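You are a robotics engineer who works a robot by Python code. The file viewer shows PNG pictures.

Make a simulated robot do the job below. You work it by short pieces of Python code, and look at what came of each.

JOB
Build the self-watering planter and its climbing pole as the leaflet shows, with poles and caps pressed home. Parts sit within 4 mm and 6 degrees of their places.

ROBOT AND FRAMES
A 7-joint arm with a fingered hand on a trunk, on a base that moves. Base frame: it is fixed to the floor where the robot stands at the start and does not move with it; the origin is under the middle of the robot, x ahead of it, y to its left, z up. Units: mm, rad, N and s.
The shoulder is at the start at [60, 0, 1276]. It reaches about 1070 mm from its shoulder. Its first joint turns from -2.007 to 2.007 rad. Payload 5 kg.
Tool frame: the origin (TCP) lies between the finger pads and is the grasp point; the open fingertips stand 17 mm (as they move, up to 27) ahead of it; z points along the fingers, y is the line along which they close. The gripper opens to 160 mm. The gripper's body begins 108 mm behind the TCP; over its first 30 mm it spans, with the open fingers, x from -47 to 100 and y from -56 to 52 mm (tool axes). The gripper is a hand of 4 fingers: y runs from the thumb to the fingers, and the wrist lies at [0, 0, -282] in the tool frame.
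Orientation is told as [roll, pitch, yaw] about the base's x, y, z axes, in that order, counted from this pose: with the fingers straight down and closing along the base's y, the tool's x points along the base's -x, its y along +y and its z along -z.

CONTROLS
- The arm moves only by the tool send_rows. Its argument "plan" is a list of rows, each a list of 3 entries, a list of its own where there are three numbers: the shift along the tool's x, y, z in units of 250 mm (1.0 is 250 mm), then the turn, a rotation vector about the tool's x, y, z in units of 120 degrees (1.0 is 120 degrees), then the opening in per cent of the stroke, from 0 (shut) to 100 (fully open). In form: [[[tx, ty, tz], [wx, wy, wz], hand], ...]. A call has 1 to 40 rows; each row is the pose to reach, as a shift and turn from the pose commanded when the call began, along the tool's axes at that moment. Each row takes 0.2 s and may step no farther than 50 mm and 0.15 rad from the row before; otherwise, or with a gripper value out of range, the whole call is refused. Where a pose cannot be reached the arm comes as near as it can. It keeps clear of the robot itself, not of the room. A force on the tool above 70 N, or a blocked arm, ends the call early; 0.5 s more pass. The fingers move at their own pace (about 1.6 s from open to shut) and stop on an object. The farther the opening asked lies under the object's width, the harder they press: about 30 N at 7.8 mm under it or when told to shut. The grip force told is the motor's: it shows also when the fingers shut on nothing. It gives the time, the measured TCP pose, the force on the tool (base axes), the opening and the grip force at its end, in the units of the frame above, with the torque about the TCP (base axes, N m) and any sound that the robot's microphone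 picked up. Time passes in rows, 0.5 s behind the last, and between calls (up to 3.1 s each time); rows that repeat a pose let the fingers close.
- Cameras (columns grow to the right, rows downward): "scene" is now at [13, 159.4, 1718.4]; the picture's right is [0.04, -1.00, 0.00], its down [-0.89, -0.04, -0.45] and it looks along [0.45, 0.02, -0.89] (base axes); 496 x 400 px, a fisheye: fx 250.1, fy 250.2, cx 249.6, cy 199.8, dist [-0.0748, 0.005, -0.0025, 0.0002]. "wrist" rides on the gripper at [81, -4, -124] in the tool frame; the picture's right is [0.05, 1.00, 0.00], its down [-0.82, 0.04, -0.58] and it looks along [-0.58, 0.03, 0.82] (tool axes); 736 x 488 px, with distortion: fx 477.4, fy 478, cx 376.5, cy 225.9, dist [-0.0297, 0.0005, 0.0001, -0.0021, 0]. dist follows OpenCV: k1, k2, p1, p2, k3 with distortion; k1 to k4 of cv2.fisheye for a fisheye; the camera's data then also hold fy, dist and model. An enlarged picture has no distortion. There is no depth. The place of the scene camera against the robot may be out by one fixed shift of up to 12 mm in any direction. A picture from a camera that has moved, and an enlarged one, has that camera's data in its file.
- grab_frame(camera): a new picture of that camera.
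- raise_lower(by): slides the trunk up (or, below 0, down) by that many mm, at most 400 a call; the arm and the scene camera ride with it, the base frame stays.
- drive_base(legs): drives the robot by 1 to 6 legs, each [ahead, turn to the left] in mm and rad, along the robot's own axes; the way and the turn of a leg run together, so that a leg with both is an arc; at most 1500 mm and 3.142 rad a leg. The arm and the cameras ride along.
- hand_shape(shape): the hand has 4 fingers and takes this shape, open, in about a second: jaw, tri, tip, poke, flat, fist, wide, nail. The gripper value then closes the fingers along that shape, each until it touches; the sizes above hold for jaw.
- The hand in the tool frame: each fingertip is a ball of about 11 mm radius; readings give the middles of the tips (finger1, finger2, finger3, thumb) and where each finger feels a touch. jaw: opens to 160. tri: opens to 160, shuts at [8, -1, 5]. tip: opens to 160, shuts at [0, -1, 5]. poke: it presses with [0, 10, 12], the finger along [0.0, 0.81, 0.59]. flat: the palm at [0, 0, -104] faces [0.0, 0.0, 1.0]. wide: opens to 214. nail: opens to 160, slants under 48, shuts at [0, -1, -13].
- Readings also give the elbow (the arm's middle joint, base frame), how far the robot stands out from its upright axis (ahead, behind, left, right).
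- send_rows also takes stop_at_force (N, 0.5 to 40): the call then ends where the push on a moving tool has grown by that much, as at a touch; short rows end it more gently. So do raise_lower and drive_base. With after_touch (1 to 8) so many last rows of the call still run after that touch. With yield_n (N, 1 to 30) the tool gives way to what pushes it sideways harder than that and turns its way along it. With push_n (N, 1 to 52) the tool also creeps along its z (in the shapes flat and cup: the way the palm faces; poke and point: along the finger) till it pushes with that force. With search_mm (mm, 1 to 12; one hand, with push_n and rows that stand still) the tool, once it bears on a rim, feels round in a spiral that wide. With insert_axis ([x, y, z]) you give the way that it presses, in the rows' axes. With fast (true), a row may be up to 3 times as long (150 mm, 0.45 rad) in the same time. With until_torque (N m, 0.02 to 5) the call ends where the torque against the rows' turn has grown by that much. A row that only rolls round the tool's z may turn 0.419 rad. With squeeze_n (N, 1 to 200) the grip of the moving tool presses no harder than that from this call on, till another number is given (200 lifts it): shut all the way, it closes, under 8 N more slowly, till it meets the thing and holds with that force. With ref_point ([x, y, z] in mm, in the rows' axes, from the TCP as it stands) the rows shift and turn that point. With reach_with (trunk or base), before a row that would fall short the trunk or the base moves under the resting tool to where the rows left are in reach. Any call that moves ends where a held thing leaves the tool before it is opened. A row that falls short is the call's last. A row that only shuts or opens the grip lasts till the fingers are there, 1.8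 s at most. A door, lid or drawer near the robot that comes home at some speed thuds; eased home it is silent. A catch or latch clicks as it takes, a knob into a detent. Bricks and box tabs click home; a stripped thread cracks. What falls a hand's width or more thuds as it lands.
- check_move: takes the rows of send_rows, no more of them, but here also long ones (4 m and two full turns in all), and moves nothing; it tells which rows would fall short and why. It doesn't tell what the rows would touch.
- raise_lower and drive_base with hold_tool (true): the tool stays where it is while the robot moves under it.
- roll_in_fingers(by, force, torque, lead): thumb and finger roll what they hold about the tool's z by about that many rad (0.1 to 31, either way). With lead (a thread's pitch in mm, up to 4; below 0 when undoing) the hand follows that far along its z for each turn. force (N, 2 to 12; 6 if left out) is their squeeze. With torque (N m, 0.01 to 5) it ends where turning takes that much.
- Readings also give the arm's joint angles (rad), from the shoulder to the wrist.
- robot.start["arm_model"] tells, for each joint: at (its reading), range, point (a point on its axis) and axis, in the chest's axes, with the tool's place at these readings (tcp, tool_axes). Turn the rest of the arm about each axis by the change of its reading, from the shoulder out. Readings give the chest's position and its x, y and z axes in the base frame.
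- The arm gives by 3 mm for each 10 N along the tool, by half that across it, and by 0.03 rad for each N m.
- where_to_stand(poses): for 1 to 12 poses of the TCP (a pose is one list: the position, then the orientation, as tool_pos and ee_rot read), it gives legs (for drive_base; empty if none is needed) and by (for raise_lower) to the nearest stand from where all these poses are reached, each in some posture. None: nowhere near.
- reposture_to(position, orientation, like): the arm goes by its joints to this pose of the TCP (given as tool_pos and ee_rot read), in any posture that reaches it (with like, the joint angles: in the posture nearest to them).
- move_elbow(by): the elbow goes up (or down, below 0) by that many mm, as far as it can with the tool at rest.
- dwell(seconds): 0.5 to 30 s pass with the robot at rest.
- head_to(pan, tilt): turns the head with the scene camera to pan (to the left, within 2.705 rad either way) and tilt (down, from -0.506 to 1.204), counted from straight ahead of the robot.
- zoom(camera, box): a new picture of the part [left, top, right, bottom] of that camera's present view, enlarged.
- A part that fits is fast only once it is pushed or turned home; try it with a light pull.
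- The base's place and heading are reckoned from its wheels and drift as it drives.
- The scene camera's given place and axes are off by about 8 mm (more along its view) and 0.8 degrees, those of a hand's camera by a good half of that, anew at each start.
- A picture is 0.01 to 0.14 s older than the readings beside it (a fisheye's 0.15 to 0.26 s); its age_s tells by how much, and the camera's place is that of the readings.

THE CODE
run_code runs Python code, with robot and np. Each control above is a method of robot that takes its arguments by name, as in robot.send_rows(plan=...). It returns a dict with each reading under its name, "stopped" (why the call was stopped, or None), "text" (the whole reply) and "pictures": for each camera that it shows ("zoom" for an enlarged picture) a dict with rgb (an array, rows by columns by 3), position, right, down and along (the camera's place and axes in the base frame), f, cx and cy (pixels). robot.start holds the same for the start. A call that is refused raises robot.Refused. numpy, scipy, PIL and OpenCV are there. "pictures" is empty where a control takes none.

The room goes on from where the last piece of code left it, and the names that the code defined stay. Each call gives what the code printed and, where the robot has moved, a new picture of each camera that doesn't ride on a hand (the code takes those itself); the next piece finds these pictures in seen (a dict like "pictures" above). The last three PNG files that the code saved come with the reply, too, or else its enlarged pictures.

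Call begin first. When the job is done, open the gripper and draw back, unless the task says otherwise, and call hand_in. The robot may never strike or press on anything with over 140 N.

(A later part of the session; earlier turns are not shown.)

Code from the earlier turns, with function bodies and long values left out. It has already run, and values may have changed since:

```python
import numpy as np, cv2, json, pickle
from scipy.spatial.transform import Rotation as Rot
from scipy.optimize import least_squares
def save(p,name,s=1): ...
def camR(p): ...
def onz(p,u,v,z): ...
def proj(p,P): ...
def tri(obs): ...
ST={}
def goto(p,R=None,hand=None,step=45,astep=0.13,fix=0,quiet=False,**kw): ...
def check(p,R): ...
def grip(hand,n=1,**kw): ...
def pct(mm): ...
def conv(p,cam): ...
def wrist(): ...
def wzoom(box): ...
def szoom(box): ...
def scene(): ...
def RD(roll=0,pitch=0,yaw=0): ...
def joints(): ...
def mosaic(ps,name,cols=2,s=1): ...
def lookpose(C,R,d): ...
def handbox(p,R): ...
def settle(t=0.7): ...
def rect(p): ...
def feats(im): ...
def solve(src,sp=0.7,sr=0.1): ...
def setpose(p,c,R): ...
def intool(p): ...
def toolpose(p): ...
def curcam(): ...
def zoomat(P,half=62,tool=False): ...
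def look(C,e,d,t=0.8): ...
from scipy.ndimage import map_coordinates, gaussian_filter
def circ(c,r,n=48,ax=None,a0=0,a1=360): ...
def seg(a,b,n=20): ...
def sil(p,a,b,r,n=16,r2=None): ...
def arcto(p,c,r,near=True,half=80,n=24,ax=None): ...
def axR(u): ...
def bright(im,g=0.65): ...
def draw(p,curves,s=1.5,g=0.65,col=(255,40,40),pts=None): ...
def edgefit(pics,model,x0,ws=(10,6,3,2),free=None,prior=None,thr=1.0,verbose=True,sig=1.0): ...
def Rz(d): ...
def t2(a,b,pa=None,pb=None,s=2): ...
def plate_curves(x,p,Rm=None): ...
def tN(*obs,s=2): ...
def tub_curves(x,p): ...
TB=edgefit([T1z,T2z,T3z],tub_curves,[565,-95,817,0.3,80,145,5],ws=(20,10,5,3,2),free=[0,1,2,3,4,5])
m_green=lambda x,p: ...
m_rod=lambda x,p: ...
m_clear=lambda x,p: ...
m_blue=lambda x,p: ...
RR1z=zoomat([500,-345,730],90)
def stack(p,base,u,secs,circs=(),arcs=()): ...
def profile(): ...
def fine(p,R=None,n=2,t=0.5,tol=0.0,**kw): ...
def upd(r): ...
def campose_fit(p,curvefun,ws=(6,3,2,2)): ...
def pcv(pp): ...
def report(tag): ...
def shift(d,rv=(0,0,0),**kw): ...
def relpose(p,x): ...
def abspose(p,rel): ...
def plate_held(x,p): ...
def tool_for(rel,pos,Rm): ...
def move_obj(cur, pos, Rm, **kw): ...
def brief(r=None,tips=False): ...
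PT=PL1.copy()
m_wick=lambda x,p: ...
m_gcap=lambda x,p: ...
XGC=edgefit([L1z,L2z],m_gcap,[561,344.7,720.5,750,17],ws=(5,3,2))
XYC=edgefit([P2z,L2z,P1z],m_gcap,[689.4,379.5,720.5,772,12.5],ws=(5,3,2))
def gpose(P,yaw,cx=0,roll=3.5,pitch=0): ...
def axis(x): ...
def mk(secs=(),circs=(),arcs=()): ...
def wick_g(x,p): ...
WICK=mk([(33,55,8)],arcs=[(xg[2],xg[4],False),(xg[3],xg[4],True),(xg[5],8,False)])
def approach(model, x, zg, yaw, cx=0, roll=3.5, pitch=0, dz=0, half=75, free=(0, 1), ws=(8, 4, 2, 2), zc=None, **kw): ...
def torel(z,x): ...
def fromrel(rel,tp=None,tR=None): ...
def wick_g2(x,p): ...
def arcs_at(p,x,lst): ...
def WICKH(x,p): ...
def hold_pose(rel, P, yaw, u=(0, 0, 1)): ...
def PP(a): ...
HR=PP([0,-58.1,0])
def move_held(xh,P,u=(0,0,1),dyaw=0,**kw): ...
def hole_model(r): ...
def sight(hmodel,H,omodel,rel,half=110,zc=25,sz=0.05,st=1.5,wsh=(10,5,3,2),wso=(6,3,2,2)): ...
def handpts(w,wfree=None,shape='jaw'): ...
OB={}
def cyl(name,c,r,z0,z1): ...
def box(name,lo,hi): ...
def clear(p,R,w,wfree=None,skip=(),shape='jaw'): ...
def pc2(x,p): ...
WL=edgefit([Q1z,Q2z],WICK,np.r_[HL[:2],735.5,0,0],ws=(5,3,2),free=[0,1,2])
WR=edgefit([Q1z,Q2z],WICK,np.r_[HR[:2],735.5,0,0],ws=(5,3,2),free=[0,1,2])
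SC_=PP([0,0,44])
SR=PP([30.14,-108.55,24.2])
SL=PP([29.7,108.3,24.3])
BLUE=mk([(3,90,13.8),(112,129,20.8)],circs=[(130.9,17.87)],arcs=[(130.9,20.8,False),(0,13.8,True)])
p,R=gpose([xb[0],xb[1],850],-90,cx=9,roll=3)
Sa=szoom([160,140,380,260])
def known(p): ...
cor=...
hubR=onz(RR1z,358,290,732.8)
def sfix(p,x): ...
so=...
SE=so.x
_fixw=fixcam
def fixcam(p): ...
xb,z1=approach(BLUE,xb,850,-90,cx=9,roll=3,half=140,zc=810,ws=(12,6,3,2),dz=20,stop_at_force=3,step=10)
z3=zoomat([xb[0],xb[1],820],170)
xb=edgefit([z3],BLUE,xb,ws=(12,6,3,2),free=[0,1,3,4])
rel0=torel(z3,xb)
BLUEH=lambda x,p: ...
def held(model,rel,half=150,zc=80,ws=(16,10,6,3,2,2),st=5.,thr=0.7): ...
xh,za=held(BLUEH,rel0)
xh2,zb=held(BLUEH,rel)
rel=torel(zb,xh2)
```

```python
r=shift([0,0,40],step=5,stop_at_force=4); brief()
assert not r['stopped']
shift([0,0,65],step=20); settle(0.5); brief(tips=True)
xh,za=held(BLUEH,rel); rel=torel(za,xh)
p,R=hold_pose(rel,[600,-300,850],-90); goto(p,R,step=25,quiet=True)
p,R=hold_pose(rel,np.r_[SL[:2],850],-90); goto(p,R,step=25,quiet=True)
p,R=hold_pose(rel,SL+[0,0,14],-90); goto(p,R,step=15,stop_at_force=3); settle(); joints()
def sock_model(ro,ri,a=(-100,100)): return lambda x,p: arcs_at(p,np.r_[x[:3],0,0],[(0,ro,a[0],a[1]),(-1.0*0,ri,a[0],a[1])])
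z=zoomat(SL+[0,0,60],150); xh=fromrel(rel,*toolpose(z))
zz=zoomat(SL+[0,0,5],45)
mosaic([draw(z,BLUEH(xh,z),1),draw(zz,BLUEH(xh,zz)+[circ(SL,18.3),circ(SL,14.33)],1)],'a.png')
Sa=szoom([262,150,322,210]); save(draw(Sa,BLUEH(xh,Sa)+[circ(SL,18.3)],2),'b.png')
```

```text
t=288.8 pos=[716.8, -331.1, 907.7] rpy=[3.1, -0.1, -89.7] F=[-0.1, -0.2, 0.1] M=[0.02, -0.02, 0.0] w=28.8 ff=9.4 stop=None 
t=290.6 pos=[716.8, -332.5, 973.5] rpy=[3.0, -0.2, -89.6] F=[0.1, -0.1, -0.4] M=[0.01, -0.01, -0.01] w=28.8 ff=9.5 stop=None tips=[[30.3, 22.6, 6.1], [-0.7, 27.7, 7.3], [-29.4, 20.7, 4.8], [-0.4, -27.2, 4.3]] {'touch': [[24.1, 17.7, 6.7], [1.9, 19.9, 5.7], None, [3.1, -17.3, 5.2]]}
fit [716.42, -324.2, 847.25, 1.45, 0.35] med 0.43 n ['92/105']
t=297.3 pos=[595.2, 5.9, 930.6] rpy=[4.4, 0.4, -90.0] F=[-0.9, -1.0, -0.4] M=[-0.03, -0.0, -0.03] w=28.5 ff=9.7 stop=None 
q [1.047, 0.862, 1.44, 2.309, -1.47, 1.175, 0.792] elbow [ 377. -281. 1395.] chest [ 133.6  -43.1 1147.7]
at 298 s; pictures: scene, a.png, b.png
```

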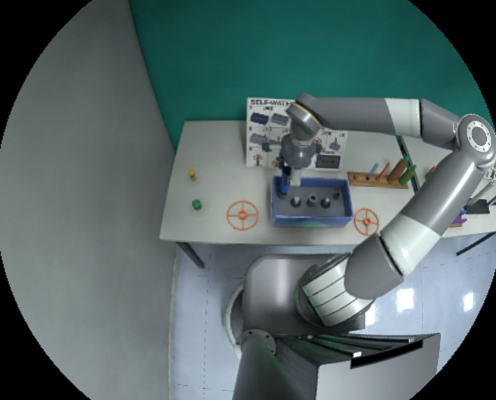

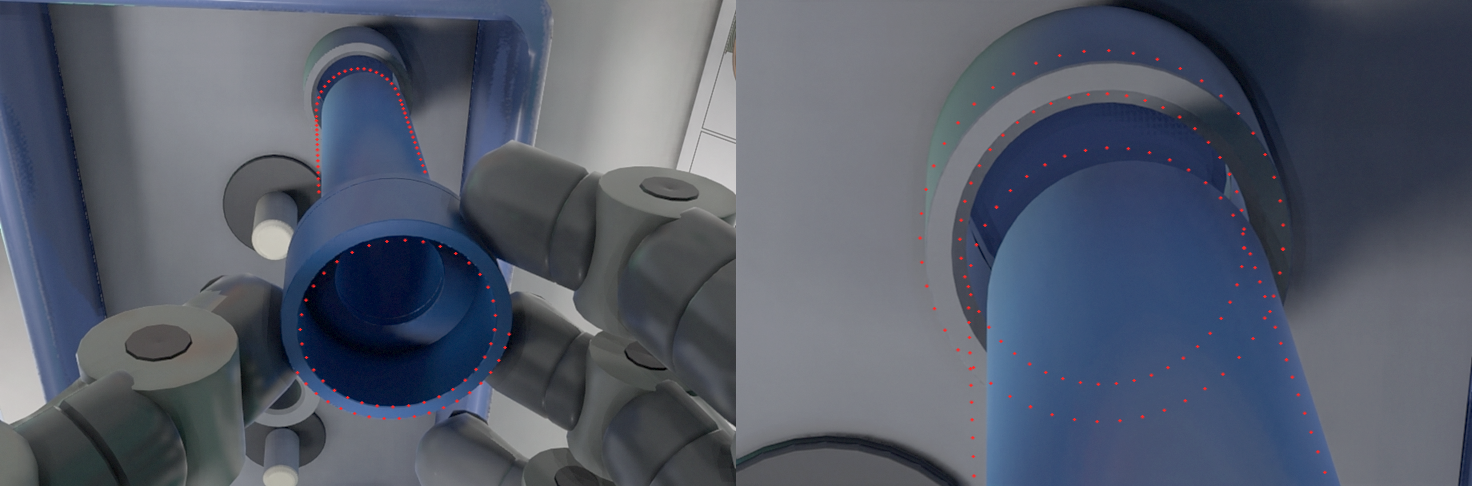

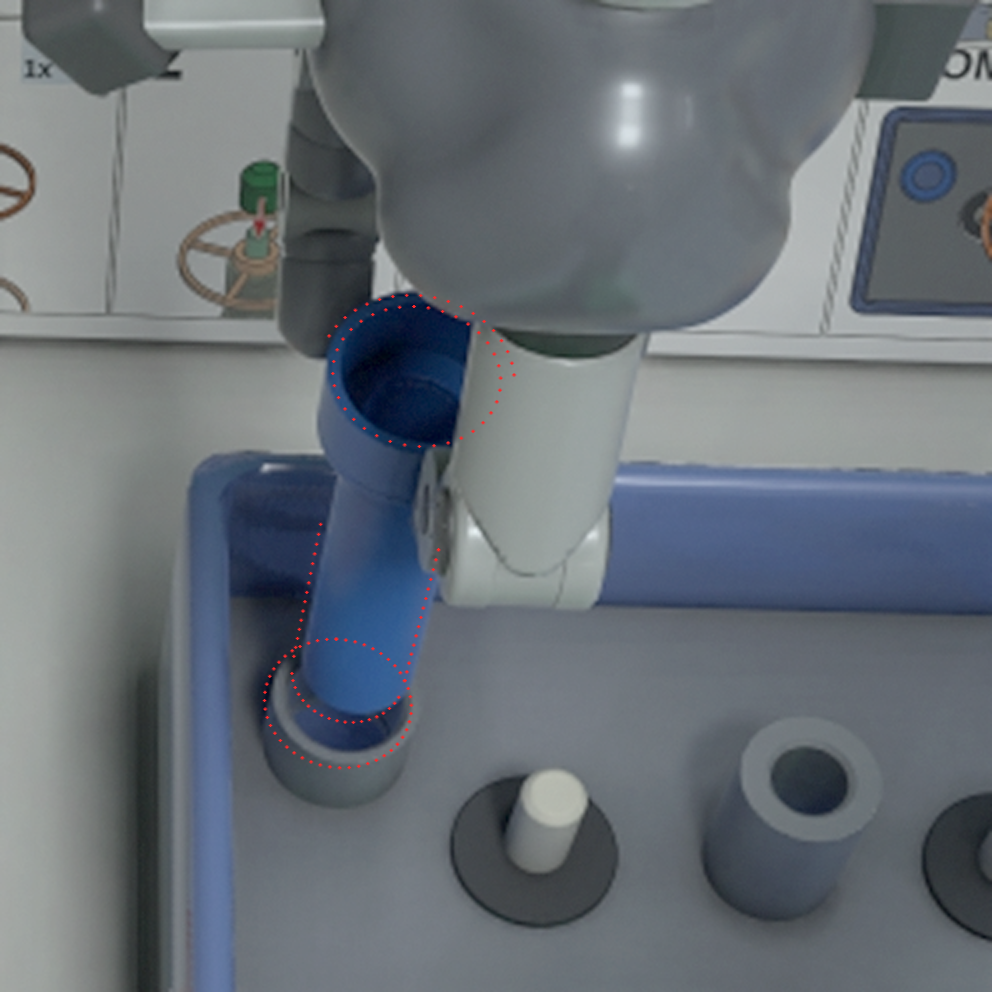

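```python
def sock_model(ro,rc,ri,dz,a=(-95,95)): return lambda x,p: arcs_at(p,np.r_[x[:3],0,0],[(0,ro,*a),(0,rc,*a),(-dz,ri,*a)])
g=edgefit([zz],lambda x,p:sock_model(x[3],x[4],x[5],x[6])(x,p),np.r_[SL+[0.4,-1.1,0],18.2,15.7,14.3,1.4],ws=(8,5,3,2),free=[0,1,3,4,5,6])
MSL=sock_model(*g[3:7])
def sight2(hmodel,H,omodel,rel,zc=60,half=150,half2=45,zc2=5,wsh=(14,8,5,3,2),wso=(14,8,4,2,2),st=2.,tight_model=None,show=True):
    z=zoomat(np.array(H)+[0,0,zc],half); zz=zoomat(np.array(H)+[0,0,zc2],half2)
    setpose(zz,z['position'],camR(z)); tp,tR=toolpose(z)
    h=edgefit([zz],hmodel,H,ws=wsh,free=[0,1],thr=0.7)
    x0=fromrel(rel,tp,tR)
    om=omodel if tight_model is None else (lambda x,p: tight_model(x,p) if p is zz else omodel(x,p))
    x=edgefit([z,zz],om,x0,ws=wso,thr=0.7,free=[0,1,3,4],prior=lambda y:(y[3:5]-x0[3:5])/st)
    print('  part - target',(x[:3]-h[:3]).round(2),'tilt',x[3:5].round(1))
    if show: mosaic([draw(z,om(x,z)+hmodel(h,z),1),draw(zz,om(x,zz)+hmodel(h,zz),1)],'a.png')
    return z,h,x,tp
z,h,xh,tp=sight2(MSL,g[:3],BLUEH,rel); rel=torel(z,xh)
move_held(xh,h[:3]+[0,0,4],tp=tp); settle(0.5)
z,h,xh,tp=sight2(MSL,h[:3],BLUEH,rel); rel=torel(z,xh)
Sa=szoom([262,150,322,210]); save(draw(Sa,BLUEH(xh,Sa)+[circ(h[:3],18.3)],2),'b.png')
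```

```text
fit [598.18, 14.23, 789.7, 18.46, 15.99, 14.5, 1.42] med 0.17 n ['94/96']
fit [598.18, 14.22, 789.7] med 0.18 n ['95/96']
fit [599.31, 14.37, 804.79, -0.75, 0.44] med 0.38 n ['88/105', '36/105']
  part - target [ 1.13  0.15 15.09] tilt [-0.7  0.4]
fit [597.26, 14.35, 789.7] med 0.21 n ['95/96']
fit [597.97, 13.01, 793.58, -0.3, 0.32] med 0.39 n ['94/105', '44/105']
  part - target [ 0.71 -1.34  3.88] tilt [-0.3  0.3]
at 299 s; pictures: scene, a.png, b.png
```

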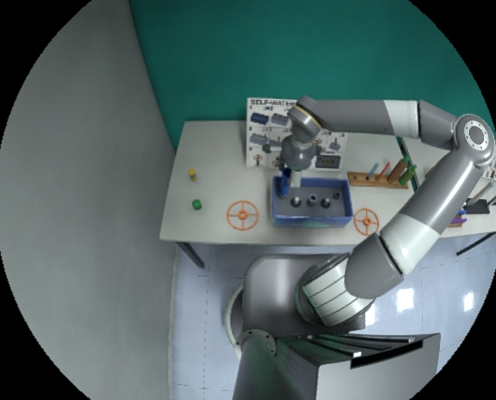

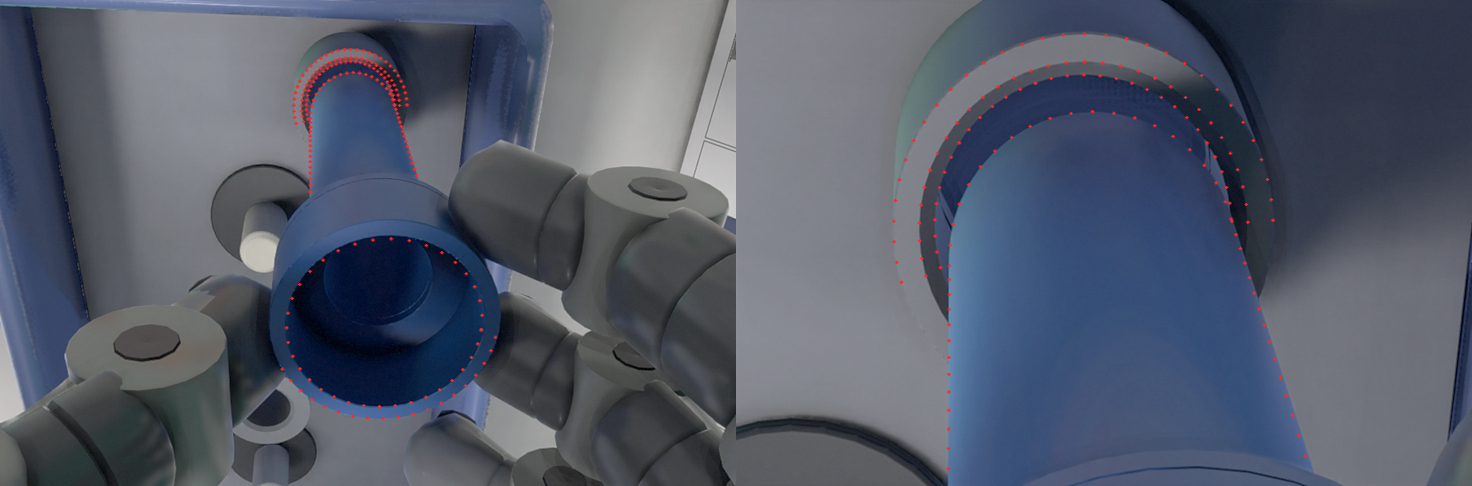

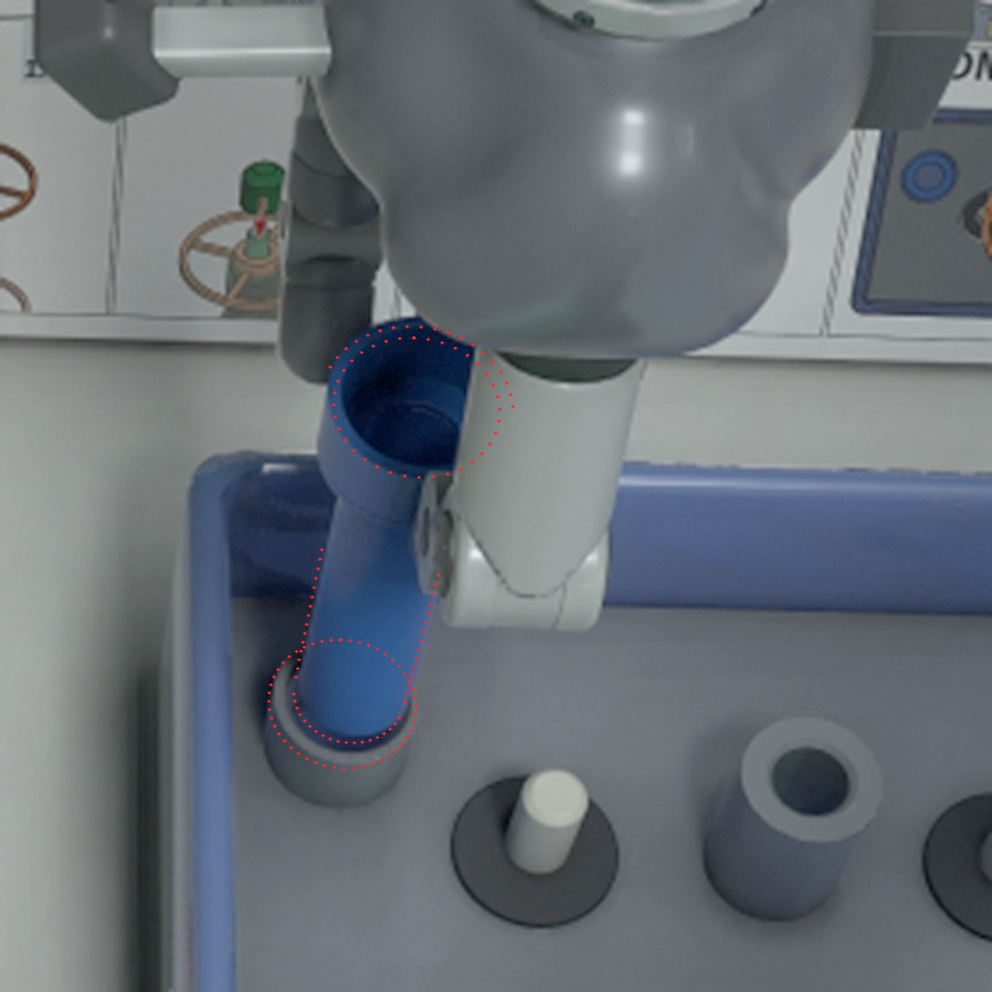

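```python
shift(np.r_[(h[:3]-xh[:3])[:2],-1]); settle(0.5)
z,h,xh,tp=sight2(MSL,h[:3],BLUEH,rel,show=False); rel=torel(z,xh)
r=shift(np.r_[(h[:3]-xh[:3])[:2],-14],step=2,stop_at_force=3); settle(0.5); brief()
if not r['stopped']:
    r=shift([0,0,-58],step=4,stop_at_force=4); settle(0.5); brief()
xh,za=held(BLUEH,rel); print(fromrel(rel))
Sa=szoom([262,150,322,210]); mosaic([draw(za,BLUEH(xh,za),1),draw(Sa,BLUEH(xh,Sa),1)],'a.png')
```

```text
fit [597.91, 14.65, 789.7] med 0.24 n ['95/96']
fit [597.7, 14.3, 793.56, -0.38, 0.3] med 0.43 n ['94/105', '40/105']
  part - target [-0.21 -0.35  3.86] tilt [-0.4  0.3]
t=302.9 pos=[594.1, 8.9, 904.2] rpy=[3.7, 0.3, -90.0] F=[-0.2, 0.2, -0.6] M=[-0.02, -0.02, 0.02] w=28.6 ff=9.7 stop=None 
t=306.2 pos=[595.2, 8.4, 858.0] rpy=[4.0, 0.5, -90.0] F=[-0.1, -0.2, 1.0] M=[0.0, 0.01, -0.01] w=29.0 ff=11.0 stop=stopped in row 14: the force on the tool changed by as much as was asked; the commanded pose now lies on the row's line, as far along as the tool got 
t=306.7 pos=[593.8, 7.5, 857.0] rpy=[3.9, 0.5, -90.1] F=[0.3, -0.6, 1.3] M=[-0.02, -0.02, 0.01] w=28.9 ff=9.8 stop=None 
fit [598.26, 11.49, 731.68, -0.81, 1.98] med 0.48 n ['86/105']
[596.57  15.71 731.18  -0.4    0.31]
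at 307 s; pictures: scene, a.png
```

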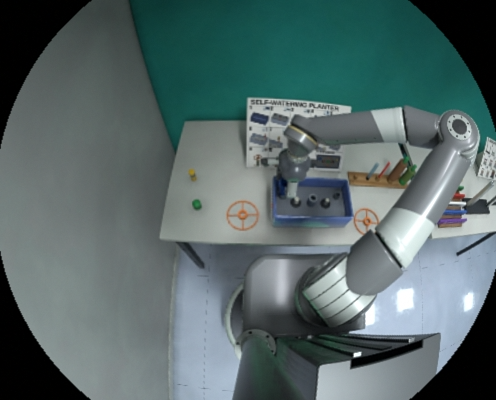

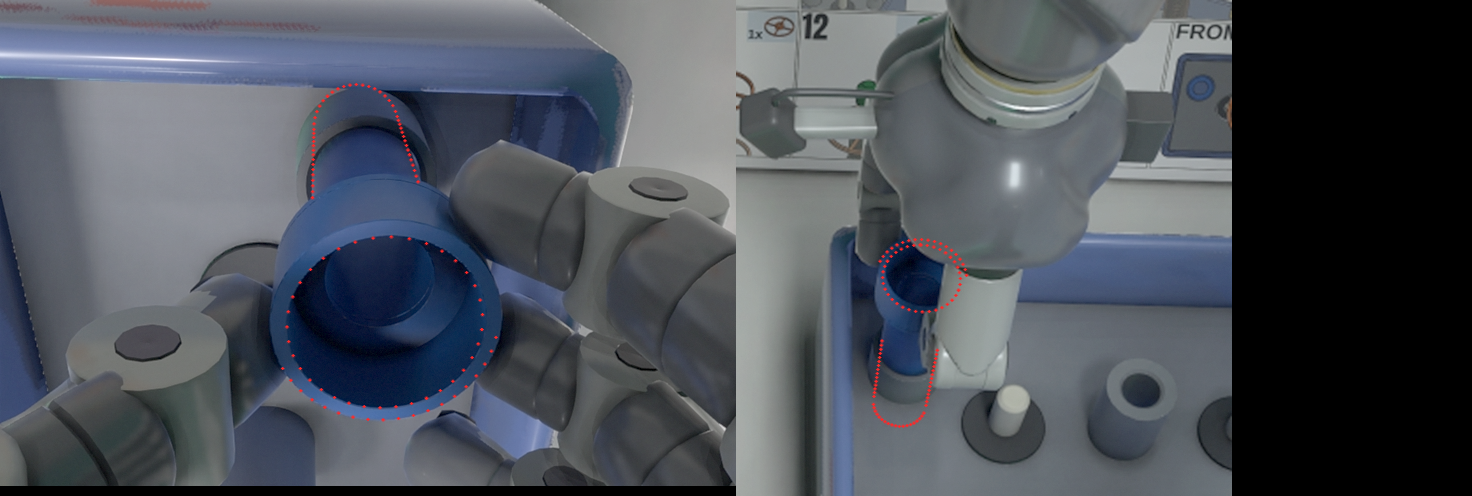

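```python
shift([0,0,-2]); settle(0.6); brief()
shift([0,0,1.6]); grip(pct(56),n=2); shift([0,0,30],step=10,stop_at_force=4); shift([0,0,40],step=20); settle(0.5); brief()
cyl('blue',SL,21,790,862)
za=zoomat(SL+[0,0,40],130); xb2=edgefit([za],lambda x,p: stack(p,x[:3],axis(x),[(62,85,13.8)],circs=[(130.9,17.95)],arcs=[(130.9,20.9,False)]),np.r_[SL[:2],731,0,0],ws=(10,5,3,2),free=[0,1])
CLEAR=lambda x,p: stack(p,x[:3],axis(x),[(3,100,8.87)],arcs=[(118.3,8.87,False),(0,8.87,True)])
xc_=np.array([717.8,-387.6,729.9,0,0])
del OB['clear']; cyl('clear',xc_,9,730,848)
for yw in (0,-45,-70,-90,-110):
    p,R=gpose([xc_[0],xc_[1],836],yw,roll=7); print(yw,clear(p,R,36,skip=('clear',)),clear(p,R,14,0,skip=('clear',)),'|',clear(*gpose(np.r_[SR[:2],836],yw,roll=7),30))
save(draw(za,BLUEH(xb2,za),1.4),'a.png')
```

```text
t=308.0 pos=[593.9, 7.7, 857.1] rpy=[3.9, 0.5, -90.1] F=[0.3, -0.7, 4.0] M=[-0.01, 0.0, -0.03] w=29.0 ff=14.0 stop=None 
t=310.0 pos=[593.9, 7.7, 857.0] rpy=[3.9, 0.4, -90.0] F=[0.3, -0.4, 0.8] M=[0.0, 0.04, -0.01] w=55.5 ff=0.1 stop=None tips=[[29.5, 37.5, 6.2], [-0.8, 39.6, 6.1], [-30.7, 37.3, 5.7], [-0.6, -40.4, 4.8]] 
t=313.1 pos=[595.7, 8.4, 927.1] rpy=[3.7, 0.5, -90.1] F=[-0.2, 0.1, -0.3] M=[-0.02, -0.0, -0.04] w=55.7 ff=0.1 stop=None 
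fit [598.33, 14.23, 731.0, 0.0, 0.0] med 0.49 n ['78/86']
0 [('rod', -14.3), ('brown', 22.0)] [('rod', -9.6), ('brown', 27.3)] | [('wallR', 6.0), ('wallB', 13.8)]
-45 [('rod', 20.5), ('brown', 56.9)] [('rod', 19.8), ('brown', 58.3)] | [('wallB', 9.6), ('wallR', 10.2)]
-70 [('rod', 35.8), ('brownS', 74.7)] [('rod', 20.4), ('brown', 74.3)] | [('wallB', 11.4), ('wallR', 13.0)]
-90 [('rod', 21.6), ('brown', 70.8)] [('rod', 10.9), ('brown', 67.3)] | [('wallR', 9.1), ('wallB', 16.4)]
-110 [('rod', 7.3), ('brown', 55.9)] [('rod', 3.8), ('brown', 56.3)] | [('wallR', 9.0), ('wallB', 11.4)]
at 313 s; pictures: scene, a.png
```

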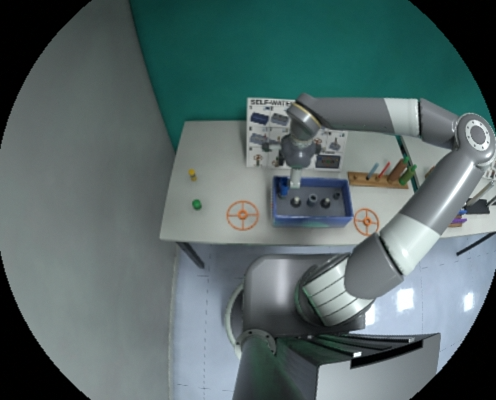

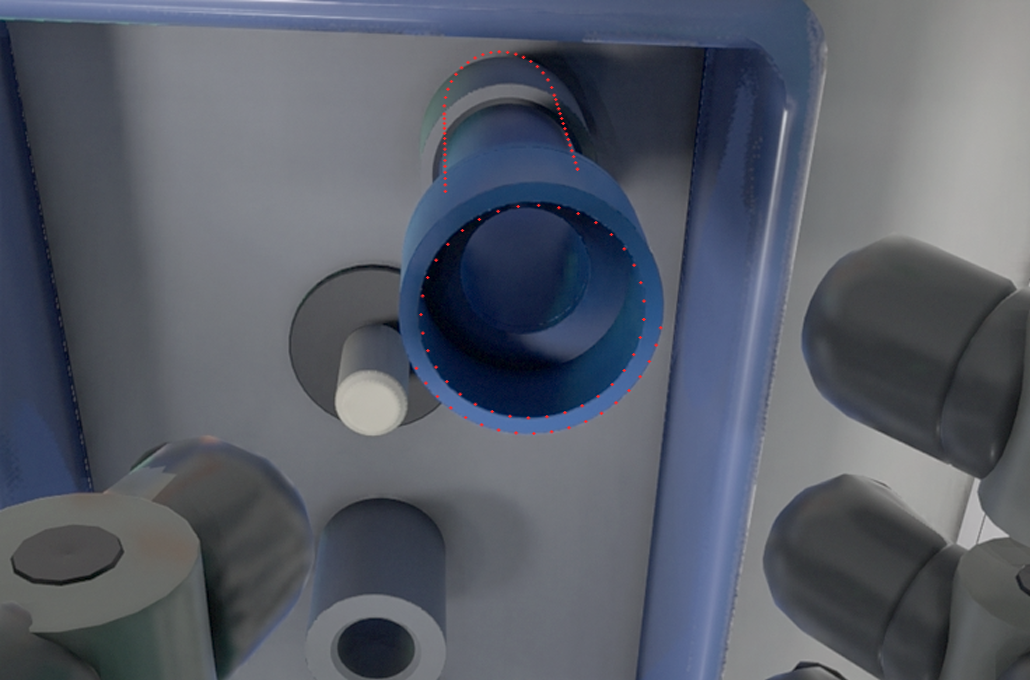

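```python
goto(ST['p']+[0,0,40],quiet=True,hand=pct(40))
p,R=gpose([xc_[0],xc_[1],837],-72,roll=7.5)
goto([650,-300,985],R,quiet=True); goto(p+[0,0,140],R,quiet=True); goto(p+[0,0,55],R,step=25); settle(); joints()
z1=zoomat([xc_[0],xc_[1],800],120); xc1=edgefit([z1],CLEAR,xc_,ws=(10,6,3,2),free=[0,1,3,4]); save(draw(z1,CLEAR(xc1,z1),1.8),'a.png')
```

```text
t=318.5 pos=[718.2, -388.1, 897.1] rpy=[7.4, -0.1, -71.8] F=[-0.1, -0.4, 0.4] M=[-0.02, -0.02, -0.02] w=40.0 ff=0.1 stop=None 
q [1.358, 1.166, 1.211, 1.574, -1.475, 1.314, -0.632] elbow [ 308. -394. 1290.] chest [ 134.6  -44.  1148.3]
fit [717.24, -388.84, 729.9, 0.07, -0.2] med 0.16 n ['68/68']
at 319 s; pictures: scene, a.png
```

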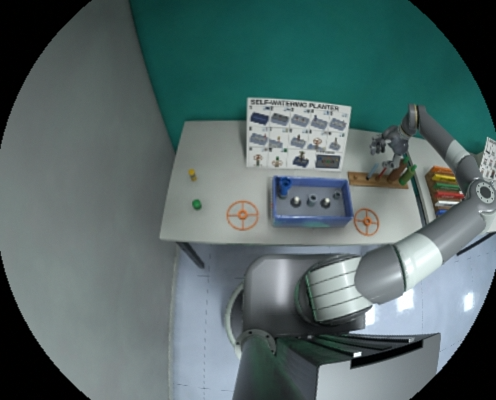

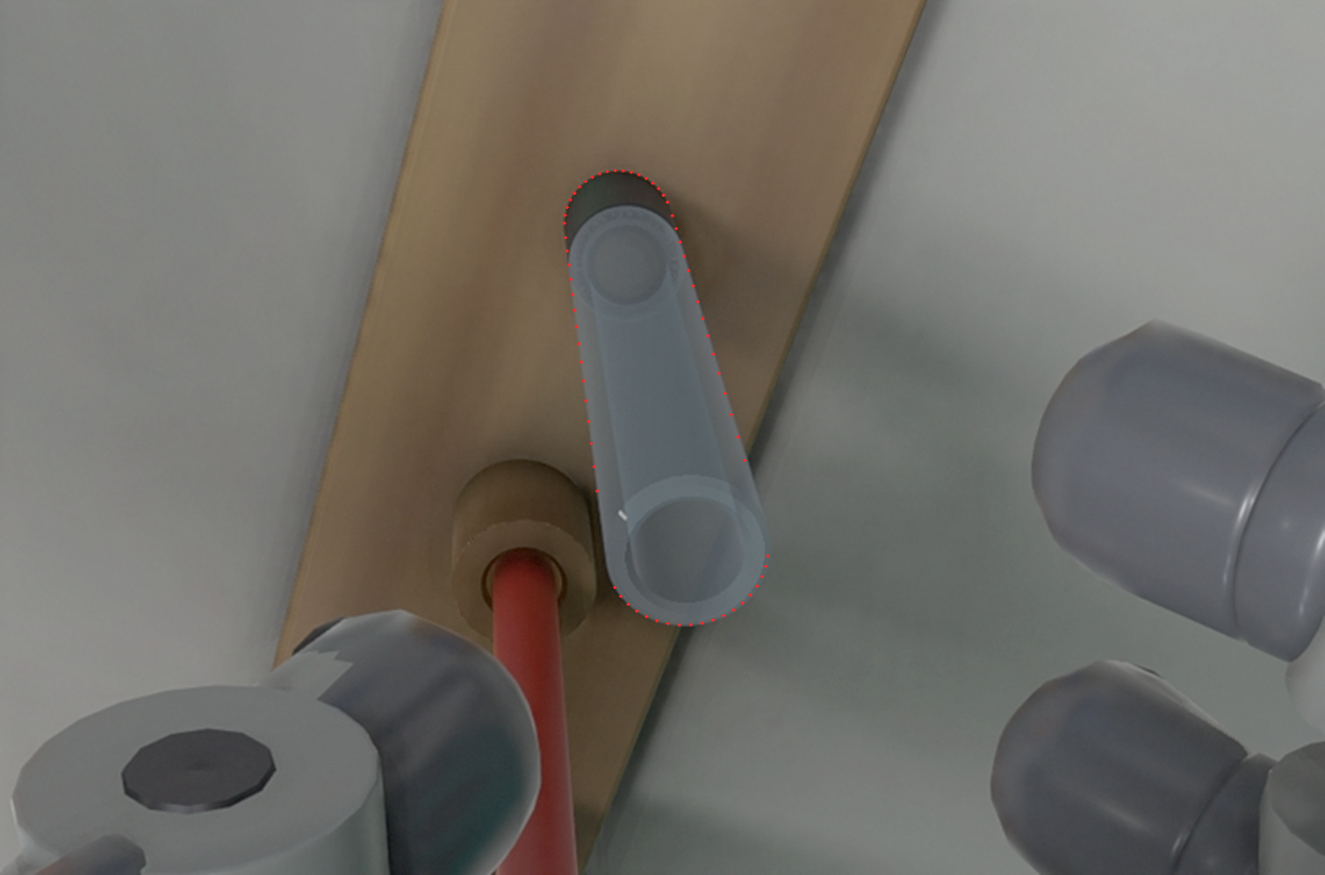

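```python
MID=np.array([0,0.3,4.8])
xc1,z1=approach(CLEAR,xc1,837,-72,roll=7.5,half=120,zc=800,ws=(10,6,3,2),free=(0,1,3,4),dz=12,stop_at_force=3,step=10)
xc1,z2=approach(CLEAR,xc1,837,-72,roll=7.5,half=130,zc=800,ws=(10,6,3,2),free=(0,1,3,4),stop_at_force=3,step=6)
def check_grasp(model,x,zg,cx=0,half=130,zc=None,tol=0.5,free=(0,1,3,4),n=3):
    for i in range(n):
        z=zoomat([x[0],x[1],zg-35 if zc is None else zc],half); x=edgefit([z],model,x,ws=(12,6,3,2),free=list(free),verbose=False)
        rel=torel(z,x); g=rel[0]+rel[1]*(zg-x[2]); e=g-MID-[cx,0,0]; print('  grasp point in tool',g.round(2))
        if np.abs(e[:2]).max()<tol or i==n-1: break
        d=ST['R']@e; d[2]*=0.5; shift(d); settle(0.5)
    return x,z,rel
xc1,z3,rel0=check_grasp(CLEAR,xc1,837)
grip(pct(24)); grip(pct(4),n=4,squeeze_n=9); settle(0.7); brief(tips=True)
CLEARH=lambda x,p: stack(p,x[:3],axis(x),[(3,70,8.87)],arcs=[(118.3,8.87,False),(0,8.87,True),(118.3,6.3,False),(118.3,6.3,True)])
xh,za=held(CLEARH,rel0,half=130); rel=torel(za,xh)
r=shift([0,0,12],step=3,stop_at_force=3); settle(0.5); brief()
xh2,zb=held(CLEARH,rel,half=130); rel=torel(zb,xh2)
mosaic([draw(za,CLEARH(xh,za),1),draw(zb,CLEARH(xh2,zb),1)],'a.png')
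```

```text
fit [717.26, -388.83, 729.9, 0.07, -0.2] med 0.18 n ['68/68']
 tool err [ -2.7  -1.5 -42.8] part in tool [-0.6 -9.9 58.7]
t=321.7 pos=[715.5, -389.7, 854.1] rpy=[7.4, -0.1, -71.8] F=[-0.3, -0.3, 0.1] M=[-0.04, -0.02, -0.01] w=40.0 ff=0.1 stop=None 
fit [717.09, -388.17, 729.9, 0.06, -0.14] med 0.14 n ['68/68']
 tool err [ -0.8   1.  -12.3] part in tool [ 1.2 -1.8 16.9]
t=323.2 pos=[716.6, -388.6, 839.9] rpy=[7.4, -0.1, -72.2] F=[-0.1, 0.1, -0.0] M=[-0.02, 0.01, 0.04] w=40.0 ff=0.0 stop=None 
  grasp point in tool [1.24 0.22 3.74]
  grasp point in tool [0.75 0.52 5.34]
  grasp point in tool [0.75 0.51 5.34]
t=326.3 pos=[716.3, -388.0, 841.9] rpy=[7.4, -0.1, -72.2] F=[-0.1, -0.1, -0.1] M=[0.0, -0.02, 0.03] w=24.0 ff=0.1 stop=None tips=[[29.6, 22.0, 6.0], [0.0, 23.3, 6.0], [-29.9, 22.9, 6.3], [0.5, -22.9, 4.3]] 
t=327.9 pos=[716.3, -387.9, 841.8] rpy=[7.4, -0.1, -72.2] F=[-0.1, 0.0, 0.0] M=[-0.02, -0.0, -0.01] w=14.3 ff=8.6 stop=None tips=[[29.5, 12.2, 4.9], [-0.1, 17.9, 7.0], [-30.1, 12.4, 5.4], [-0.2, -17.8, 2.9]] {'touch': [None, [0.4, 10.3, 5.1], None, [-0.2, -7.3, 3.9]]}
t=328.6 pos=[716.3, -388.0, 841.8] rpy=[7.4, -0.1, -72.2] F=[0.0, -0.1, 0.2] M=[-0.03, -0.01, -0.01] w=14.2 ff=9.0 stop=None tips=[[29.5, 12.2, 4.9], [-0.1, 17.9, 7.0], [-30.1, 12.4, 5.4], [-0.2, -17.8, 2.9]] {'touch': [None, [0.5, 10.1, 4.9], None, [-0.1, -6.5, 3.3]]}
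fit [717.38, -389.73, 729.8, 0.42, 1.11] med 0.29 n ['78/106']
t=330.6 pos=[716.2, -388.3, 853.4] rpy=[7.4, -0.1, -72.2] F=[0.3, -0.3, 0.4] M=[0.03, 0.0, -0.03] w=14.2 ff=8.9 stop=None 
fit [716.55, -389.63, 741.31, 0.63, 1.35] med 0.33 n ['85/106']
at 331 s; pictures: scene, a.png
```

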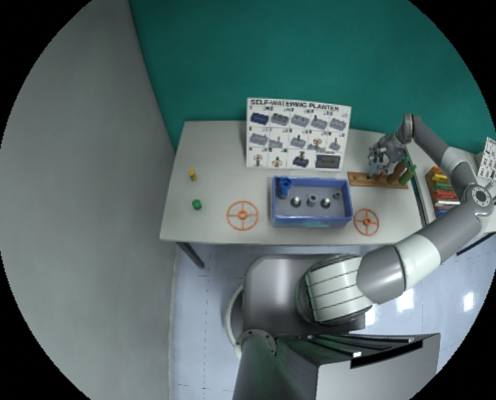

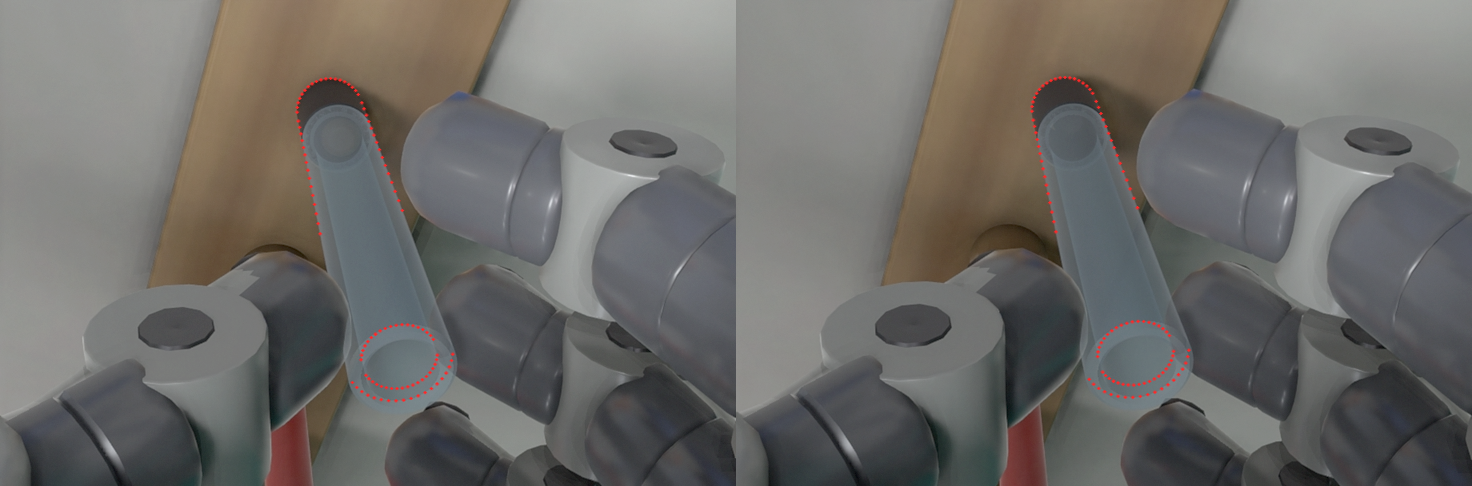

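```python
CLEARH=lambda x,p: stack(p,x[:3],axis(x),[(3,75,8.87)],circs=[(118.3,8.87),(118.3,6.3)],arcs=[(0,8.87,True)])
r=shift([0,0,35],step=5,stop_at_force=3); brief(); assert not r['stopped']
shift([0,0,70],step=20); settle(0.5)
xh,za=held(CLEARH,rel0,half=130,ws=(8,6,4,3,2,2)); rel=torel(za,xh); print(rel0,rel)
im0=draw(za,CLEARH(xh,za),1.3); save(im0,'b.png')
p,R=hold_pose(rel,np.r_[SR[:2],848],-72); goto(p,R,step=20,quiet=True)
p,R=hold_pose(rel,SR+[0,0,14],-72); goto(p,R,step=15,stop_at_force=3); settle(); joints()
MSR=sock_model(13.5,10.8,9.35,1.42)
z,h,xh,tp=sight2(MSR,SR,CLEARH,rel,half=130,half2=41,wso=(10,6,4,2,2))
```

```text
t=332.5 pos=[715.7, -388.7, 890.8] rpy=[7.4, -0.1, -72.2] F=[0.5, 0.3, -0.1] M=[-0.01, 0.0, 0.0] w=13.7 ff=9.2 stop=None 
fit [719.92, -388.75, 846.12, -1.12, 0.72] med 0.47 n ['101/123']
(array([ -1.19, -13.  , 111.57]), array([ 0.02,  0.13, -0.99])) (array([ -1.32, -11.8 , 111.72]), array([ 0.02,  0.12, -0.99]))
t=339.6 pos=[598.0, -203.0, 915.2] rpy=[6.5, 0.6, -71.9] F=[0.5, -0.6, 0.2] M=[0.0, 0.01, 0.01] w=13.7 ff=8.9 stop=None 
q [1.548, 0.988, 1.414, 2.227, -1.499, 1.175, -0.094] elbow [ 240. -369. 1356.] chest [ 133.8  -43.9 1146.7]
fit [598.49, -200.59, 789.6] med 0.25 n ['96/96']
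fit [599.14, -202.79, 802.43, -0.19, 0.29] med 0.46 n ['100/123', '34/123']
  part - target [ 0.65 -2.2  12.83] tilt [-0.2  0.3]
at 340 s; pictures: scene, b.png, a.png
```

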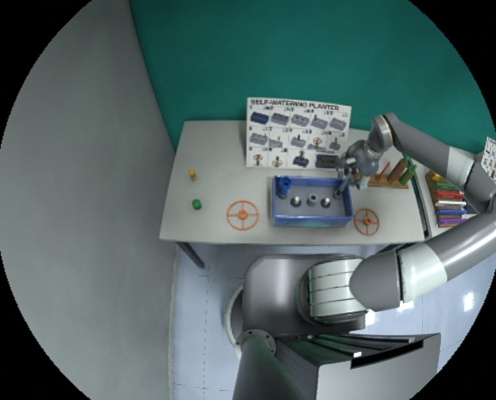

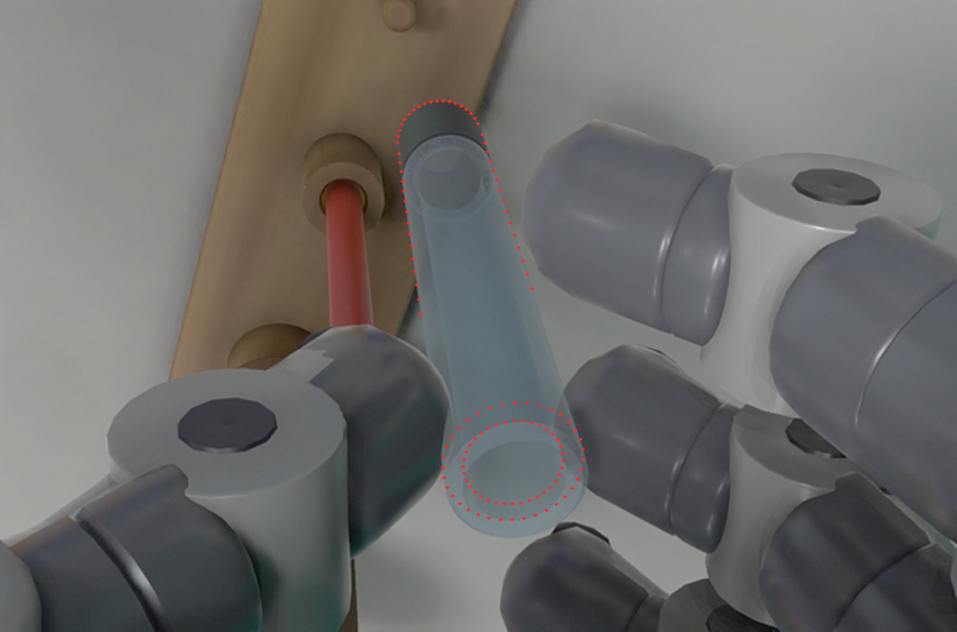

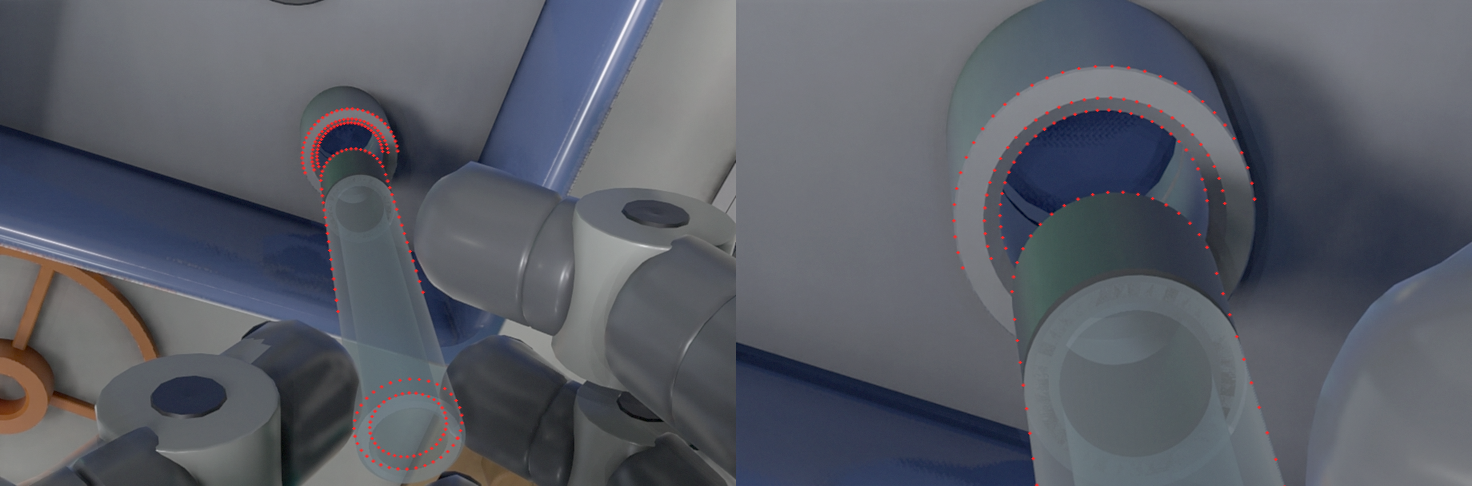

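```python
def score(p,cs):
    im=gaussian_filter(np.sqrt(p['rgb'].astype(np.float32)*255),(1,1,0)); out=[]
    for c in cs:
        q=proj(p,c); t=np.gradient(q,axis=0); t/=np.linalg.norm(t,axis=1)[:,None]+1e-9; N=np.c_[-t[:,1],t[:,0]]
        f=lambda S: np.stack([map_coordinates(im[...,k],[S[:,1],S[:,0]],order=1,mode='nearest') for k in range(3)],-1)
        out.append(np.sqrt(np.minimum(np.linalg.norm(f(q+N)-f(q-N),axis=1),12)))
    return np.concatenate(out).mean()
def multifit(pics,model,x0,L,amps=(-2.5,0,2.5),ws=(8,5,3,2,2),st=3.):
    best=None; tR=pics[0]['tR']
    for a in amps:
        for b in (-1.5,0,1.5):
            d=tR@np.array([a,b,0]); y=np.array(x0,float); y[3:5]+=np.degrees(d[:2]/L)
            y=edgefit(pics,model,y,ws=ws,thr=0.7,free=[0,1,3,4],prior=lambda v:(v[3:5]-x0[3:5])/st,verbose=False)
            s=score(pics[0],model(y,pics[0]))
            if best is None or s>best[0]: best=(s,y)
    print('multifit',best[1].round(2),round(best[0],2)); return best[1]
xh=multifit([z],CLEARH,xh,118); rel=torel(z,xh); print(rel)
save(draw(z,CLEARH(xh,z),1.3),'b.png')
move_held(xh,h[:3]+[0,0,5],tp=tp); settle(0.5)
z,h,xh,tp=sight2(MSR,h[:3],CLEARH,rel,half=130,half2=41,wso=(6,4,2,2)); rel=torel(z,xh)
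```

```text
multifit [ 599.05 -202.68  802.43    0.5    -0.96] 3.06
(array([ -1.42, -11.43, 111.77]), array([-0.01,  0.12, -0.99]))
fit [598.64, -200.83, 789.6] med 0.29 n ['94/96']
fit [599.3, -199.72, 796.14, -0.32, -0.3] med 0.62 n ['115/123', '36/123']
  part - target [0.66 1.1  6.54] tilt [-0.3 -0.3]
at 341 s; pictures: scene, b.png, a.png
```

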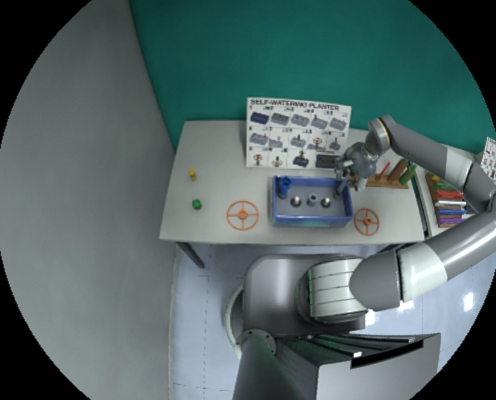

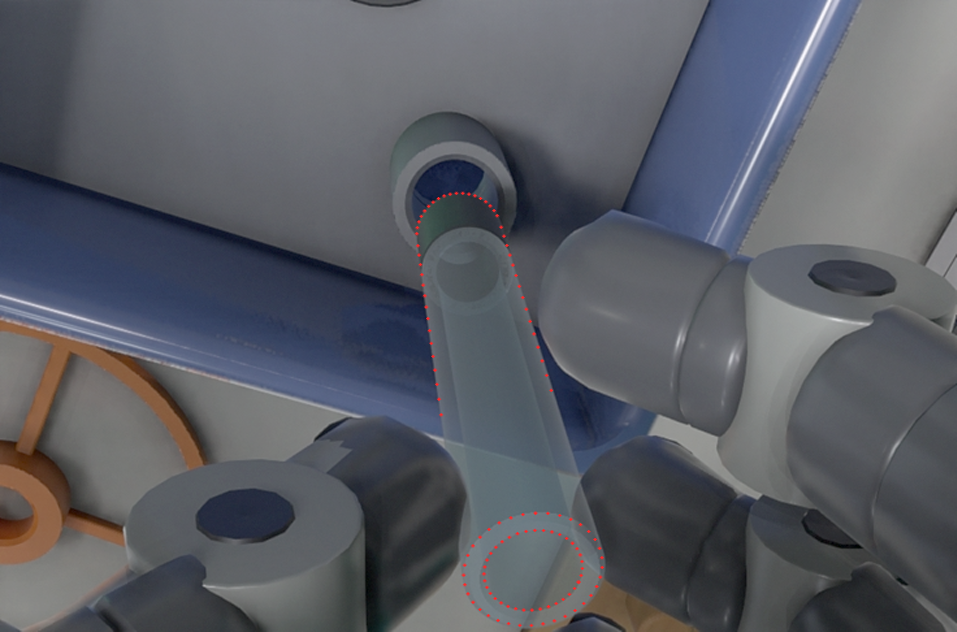

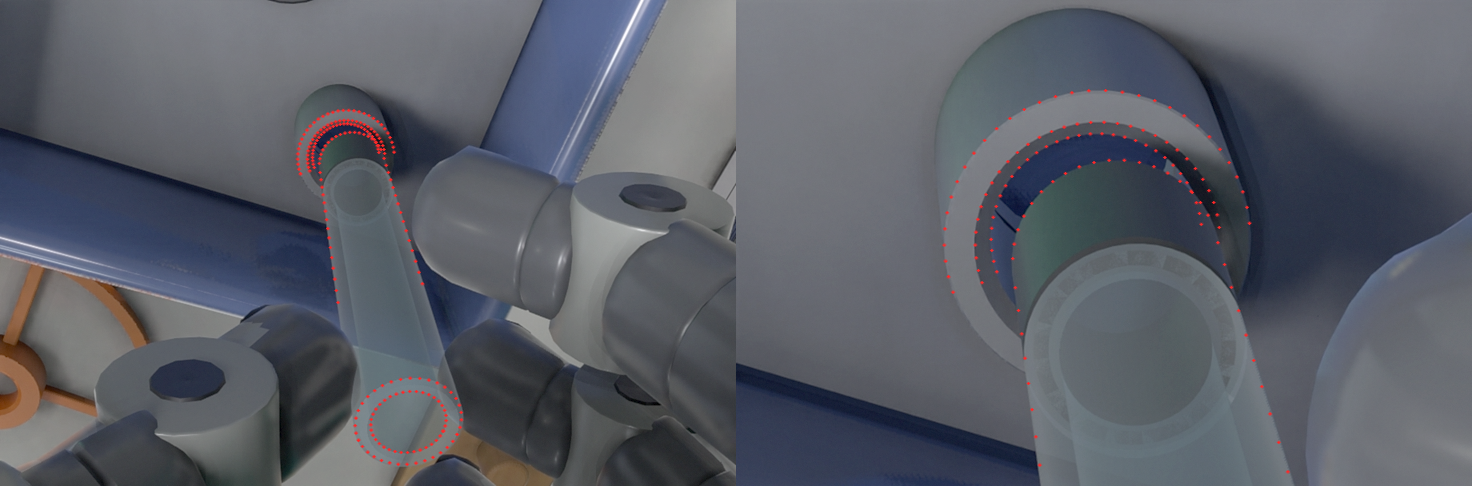

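```python
shift(np.r_[(h[:3]-xh[:3])[:2],-2.5]); settle(0.5)
z,h,xh,tp=sight2(MSR,h[:3],CLEARH,rel,half=130,half2=41,wso=(6,4,2,2),show=False); rel=torel(z,xh)
r=shift(np.r_[(h[:3]-xh[:3])[:2],-14],step=2,stop_at_force=2.5); settle(0.5); brief()
if not r['stopped']:
    r=shift([0,0,-56],step=4,stop_at_force=3); settle(0.5); brief()
print(fromrel(rel))
za=zoomat(SR+[0,0,30],130); xh=fromrel(rel,*toolpose(za))
Sa=szoom([310,160,370,220]); mosaic([draw(za,CLEARH(xh,za),1),draw(Sa,CLEARH(xh,Sa),1)],'a.png')
```

```text
fit [598.65, -201.74, 789.6] med 0.27 n ['95/96']
fit [598.49, -202.88, 793.58, -0.41, -0.27] med 0.66 n ['118/123', '35/123']
  part - target [-0.16 -1.14  3.98] tilt [-0.4 -0.3]
t=345.0 pos=[595.6, -201.3, 892.0] rpy=[7.2, -0.3, -71.9] F=[0.2, -0.2, -0.4] M=[0.05, 0.0, 0.0] w=13.6 ff=9.3 stop=None 
t=348.4 pos=[595.7, -200.2, 842.6] rpy=[7.2, -0.3, -71.8] F=[-0.3, -1.0, 2.2] M=[0.02, -0.02, 0.01] w=13.6 ff=8.7 stop=stopped in row 14: the force on the tool changed by as much as was asked; the commanded pose now lies on the row's line, as far along as the tool got 
t=348.9 pos=[595.6, -200.2, 842.6] rpy=[7.0, -0.3, -71.8] F=[-0.1, -0.1, 1.9] M=[-0.03, 0.01, 0.0] w=13.6 ff=9.4 stop=None 
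[ 598.5  -201.14  730.28   -0.28   -0.26]
at 349 s; pictures: scene, a.png
```

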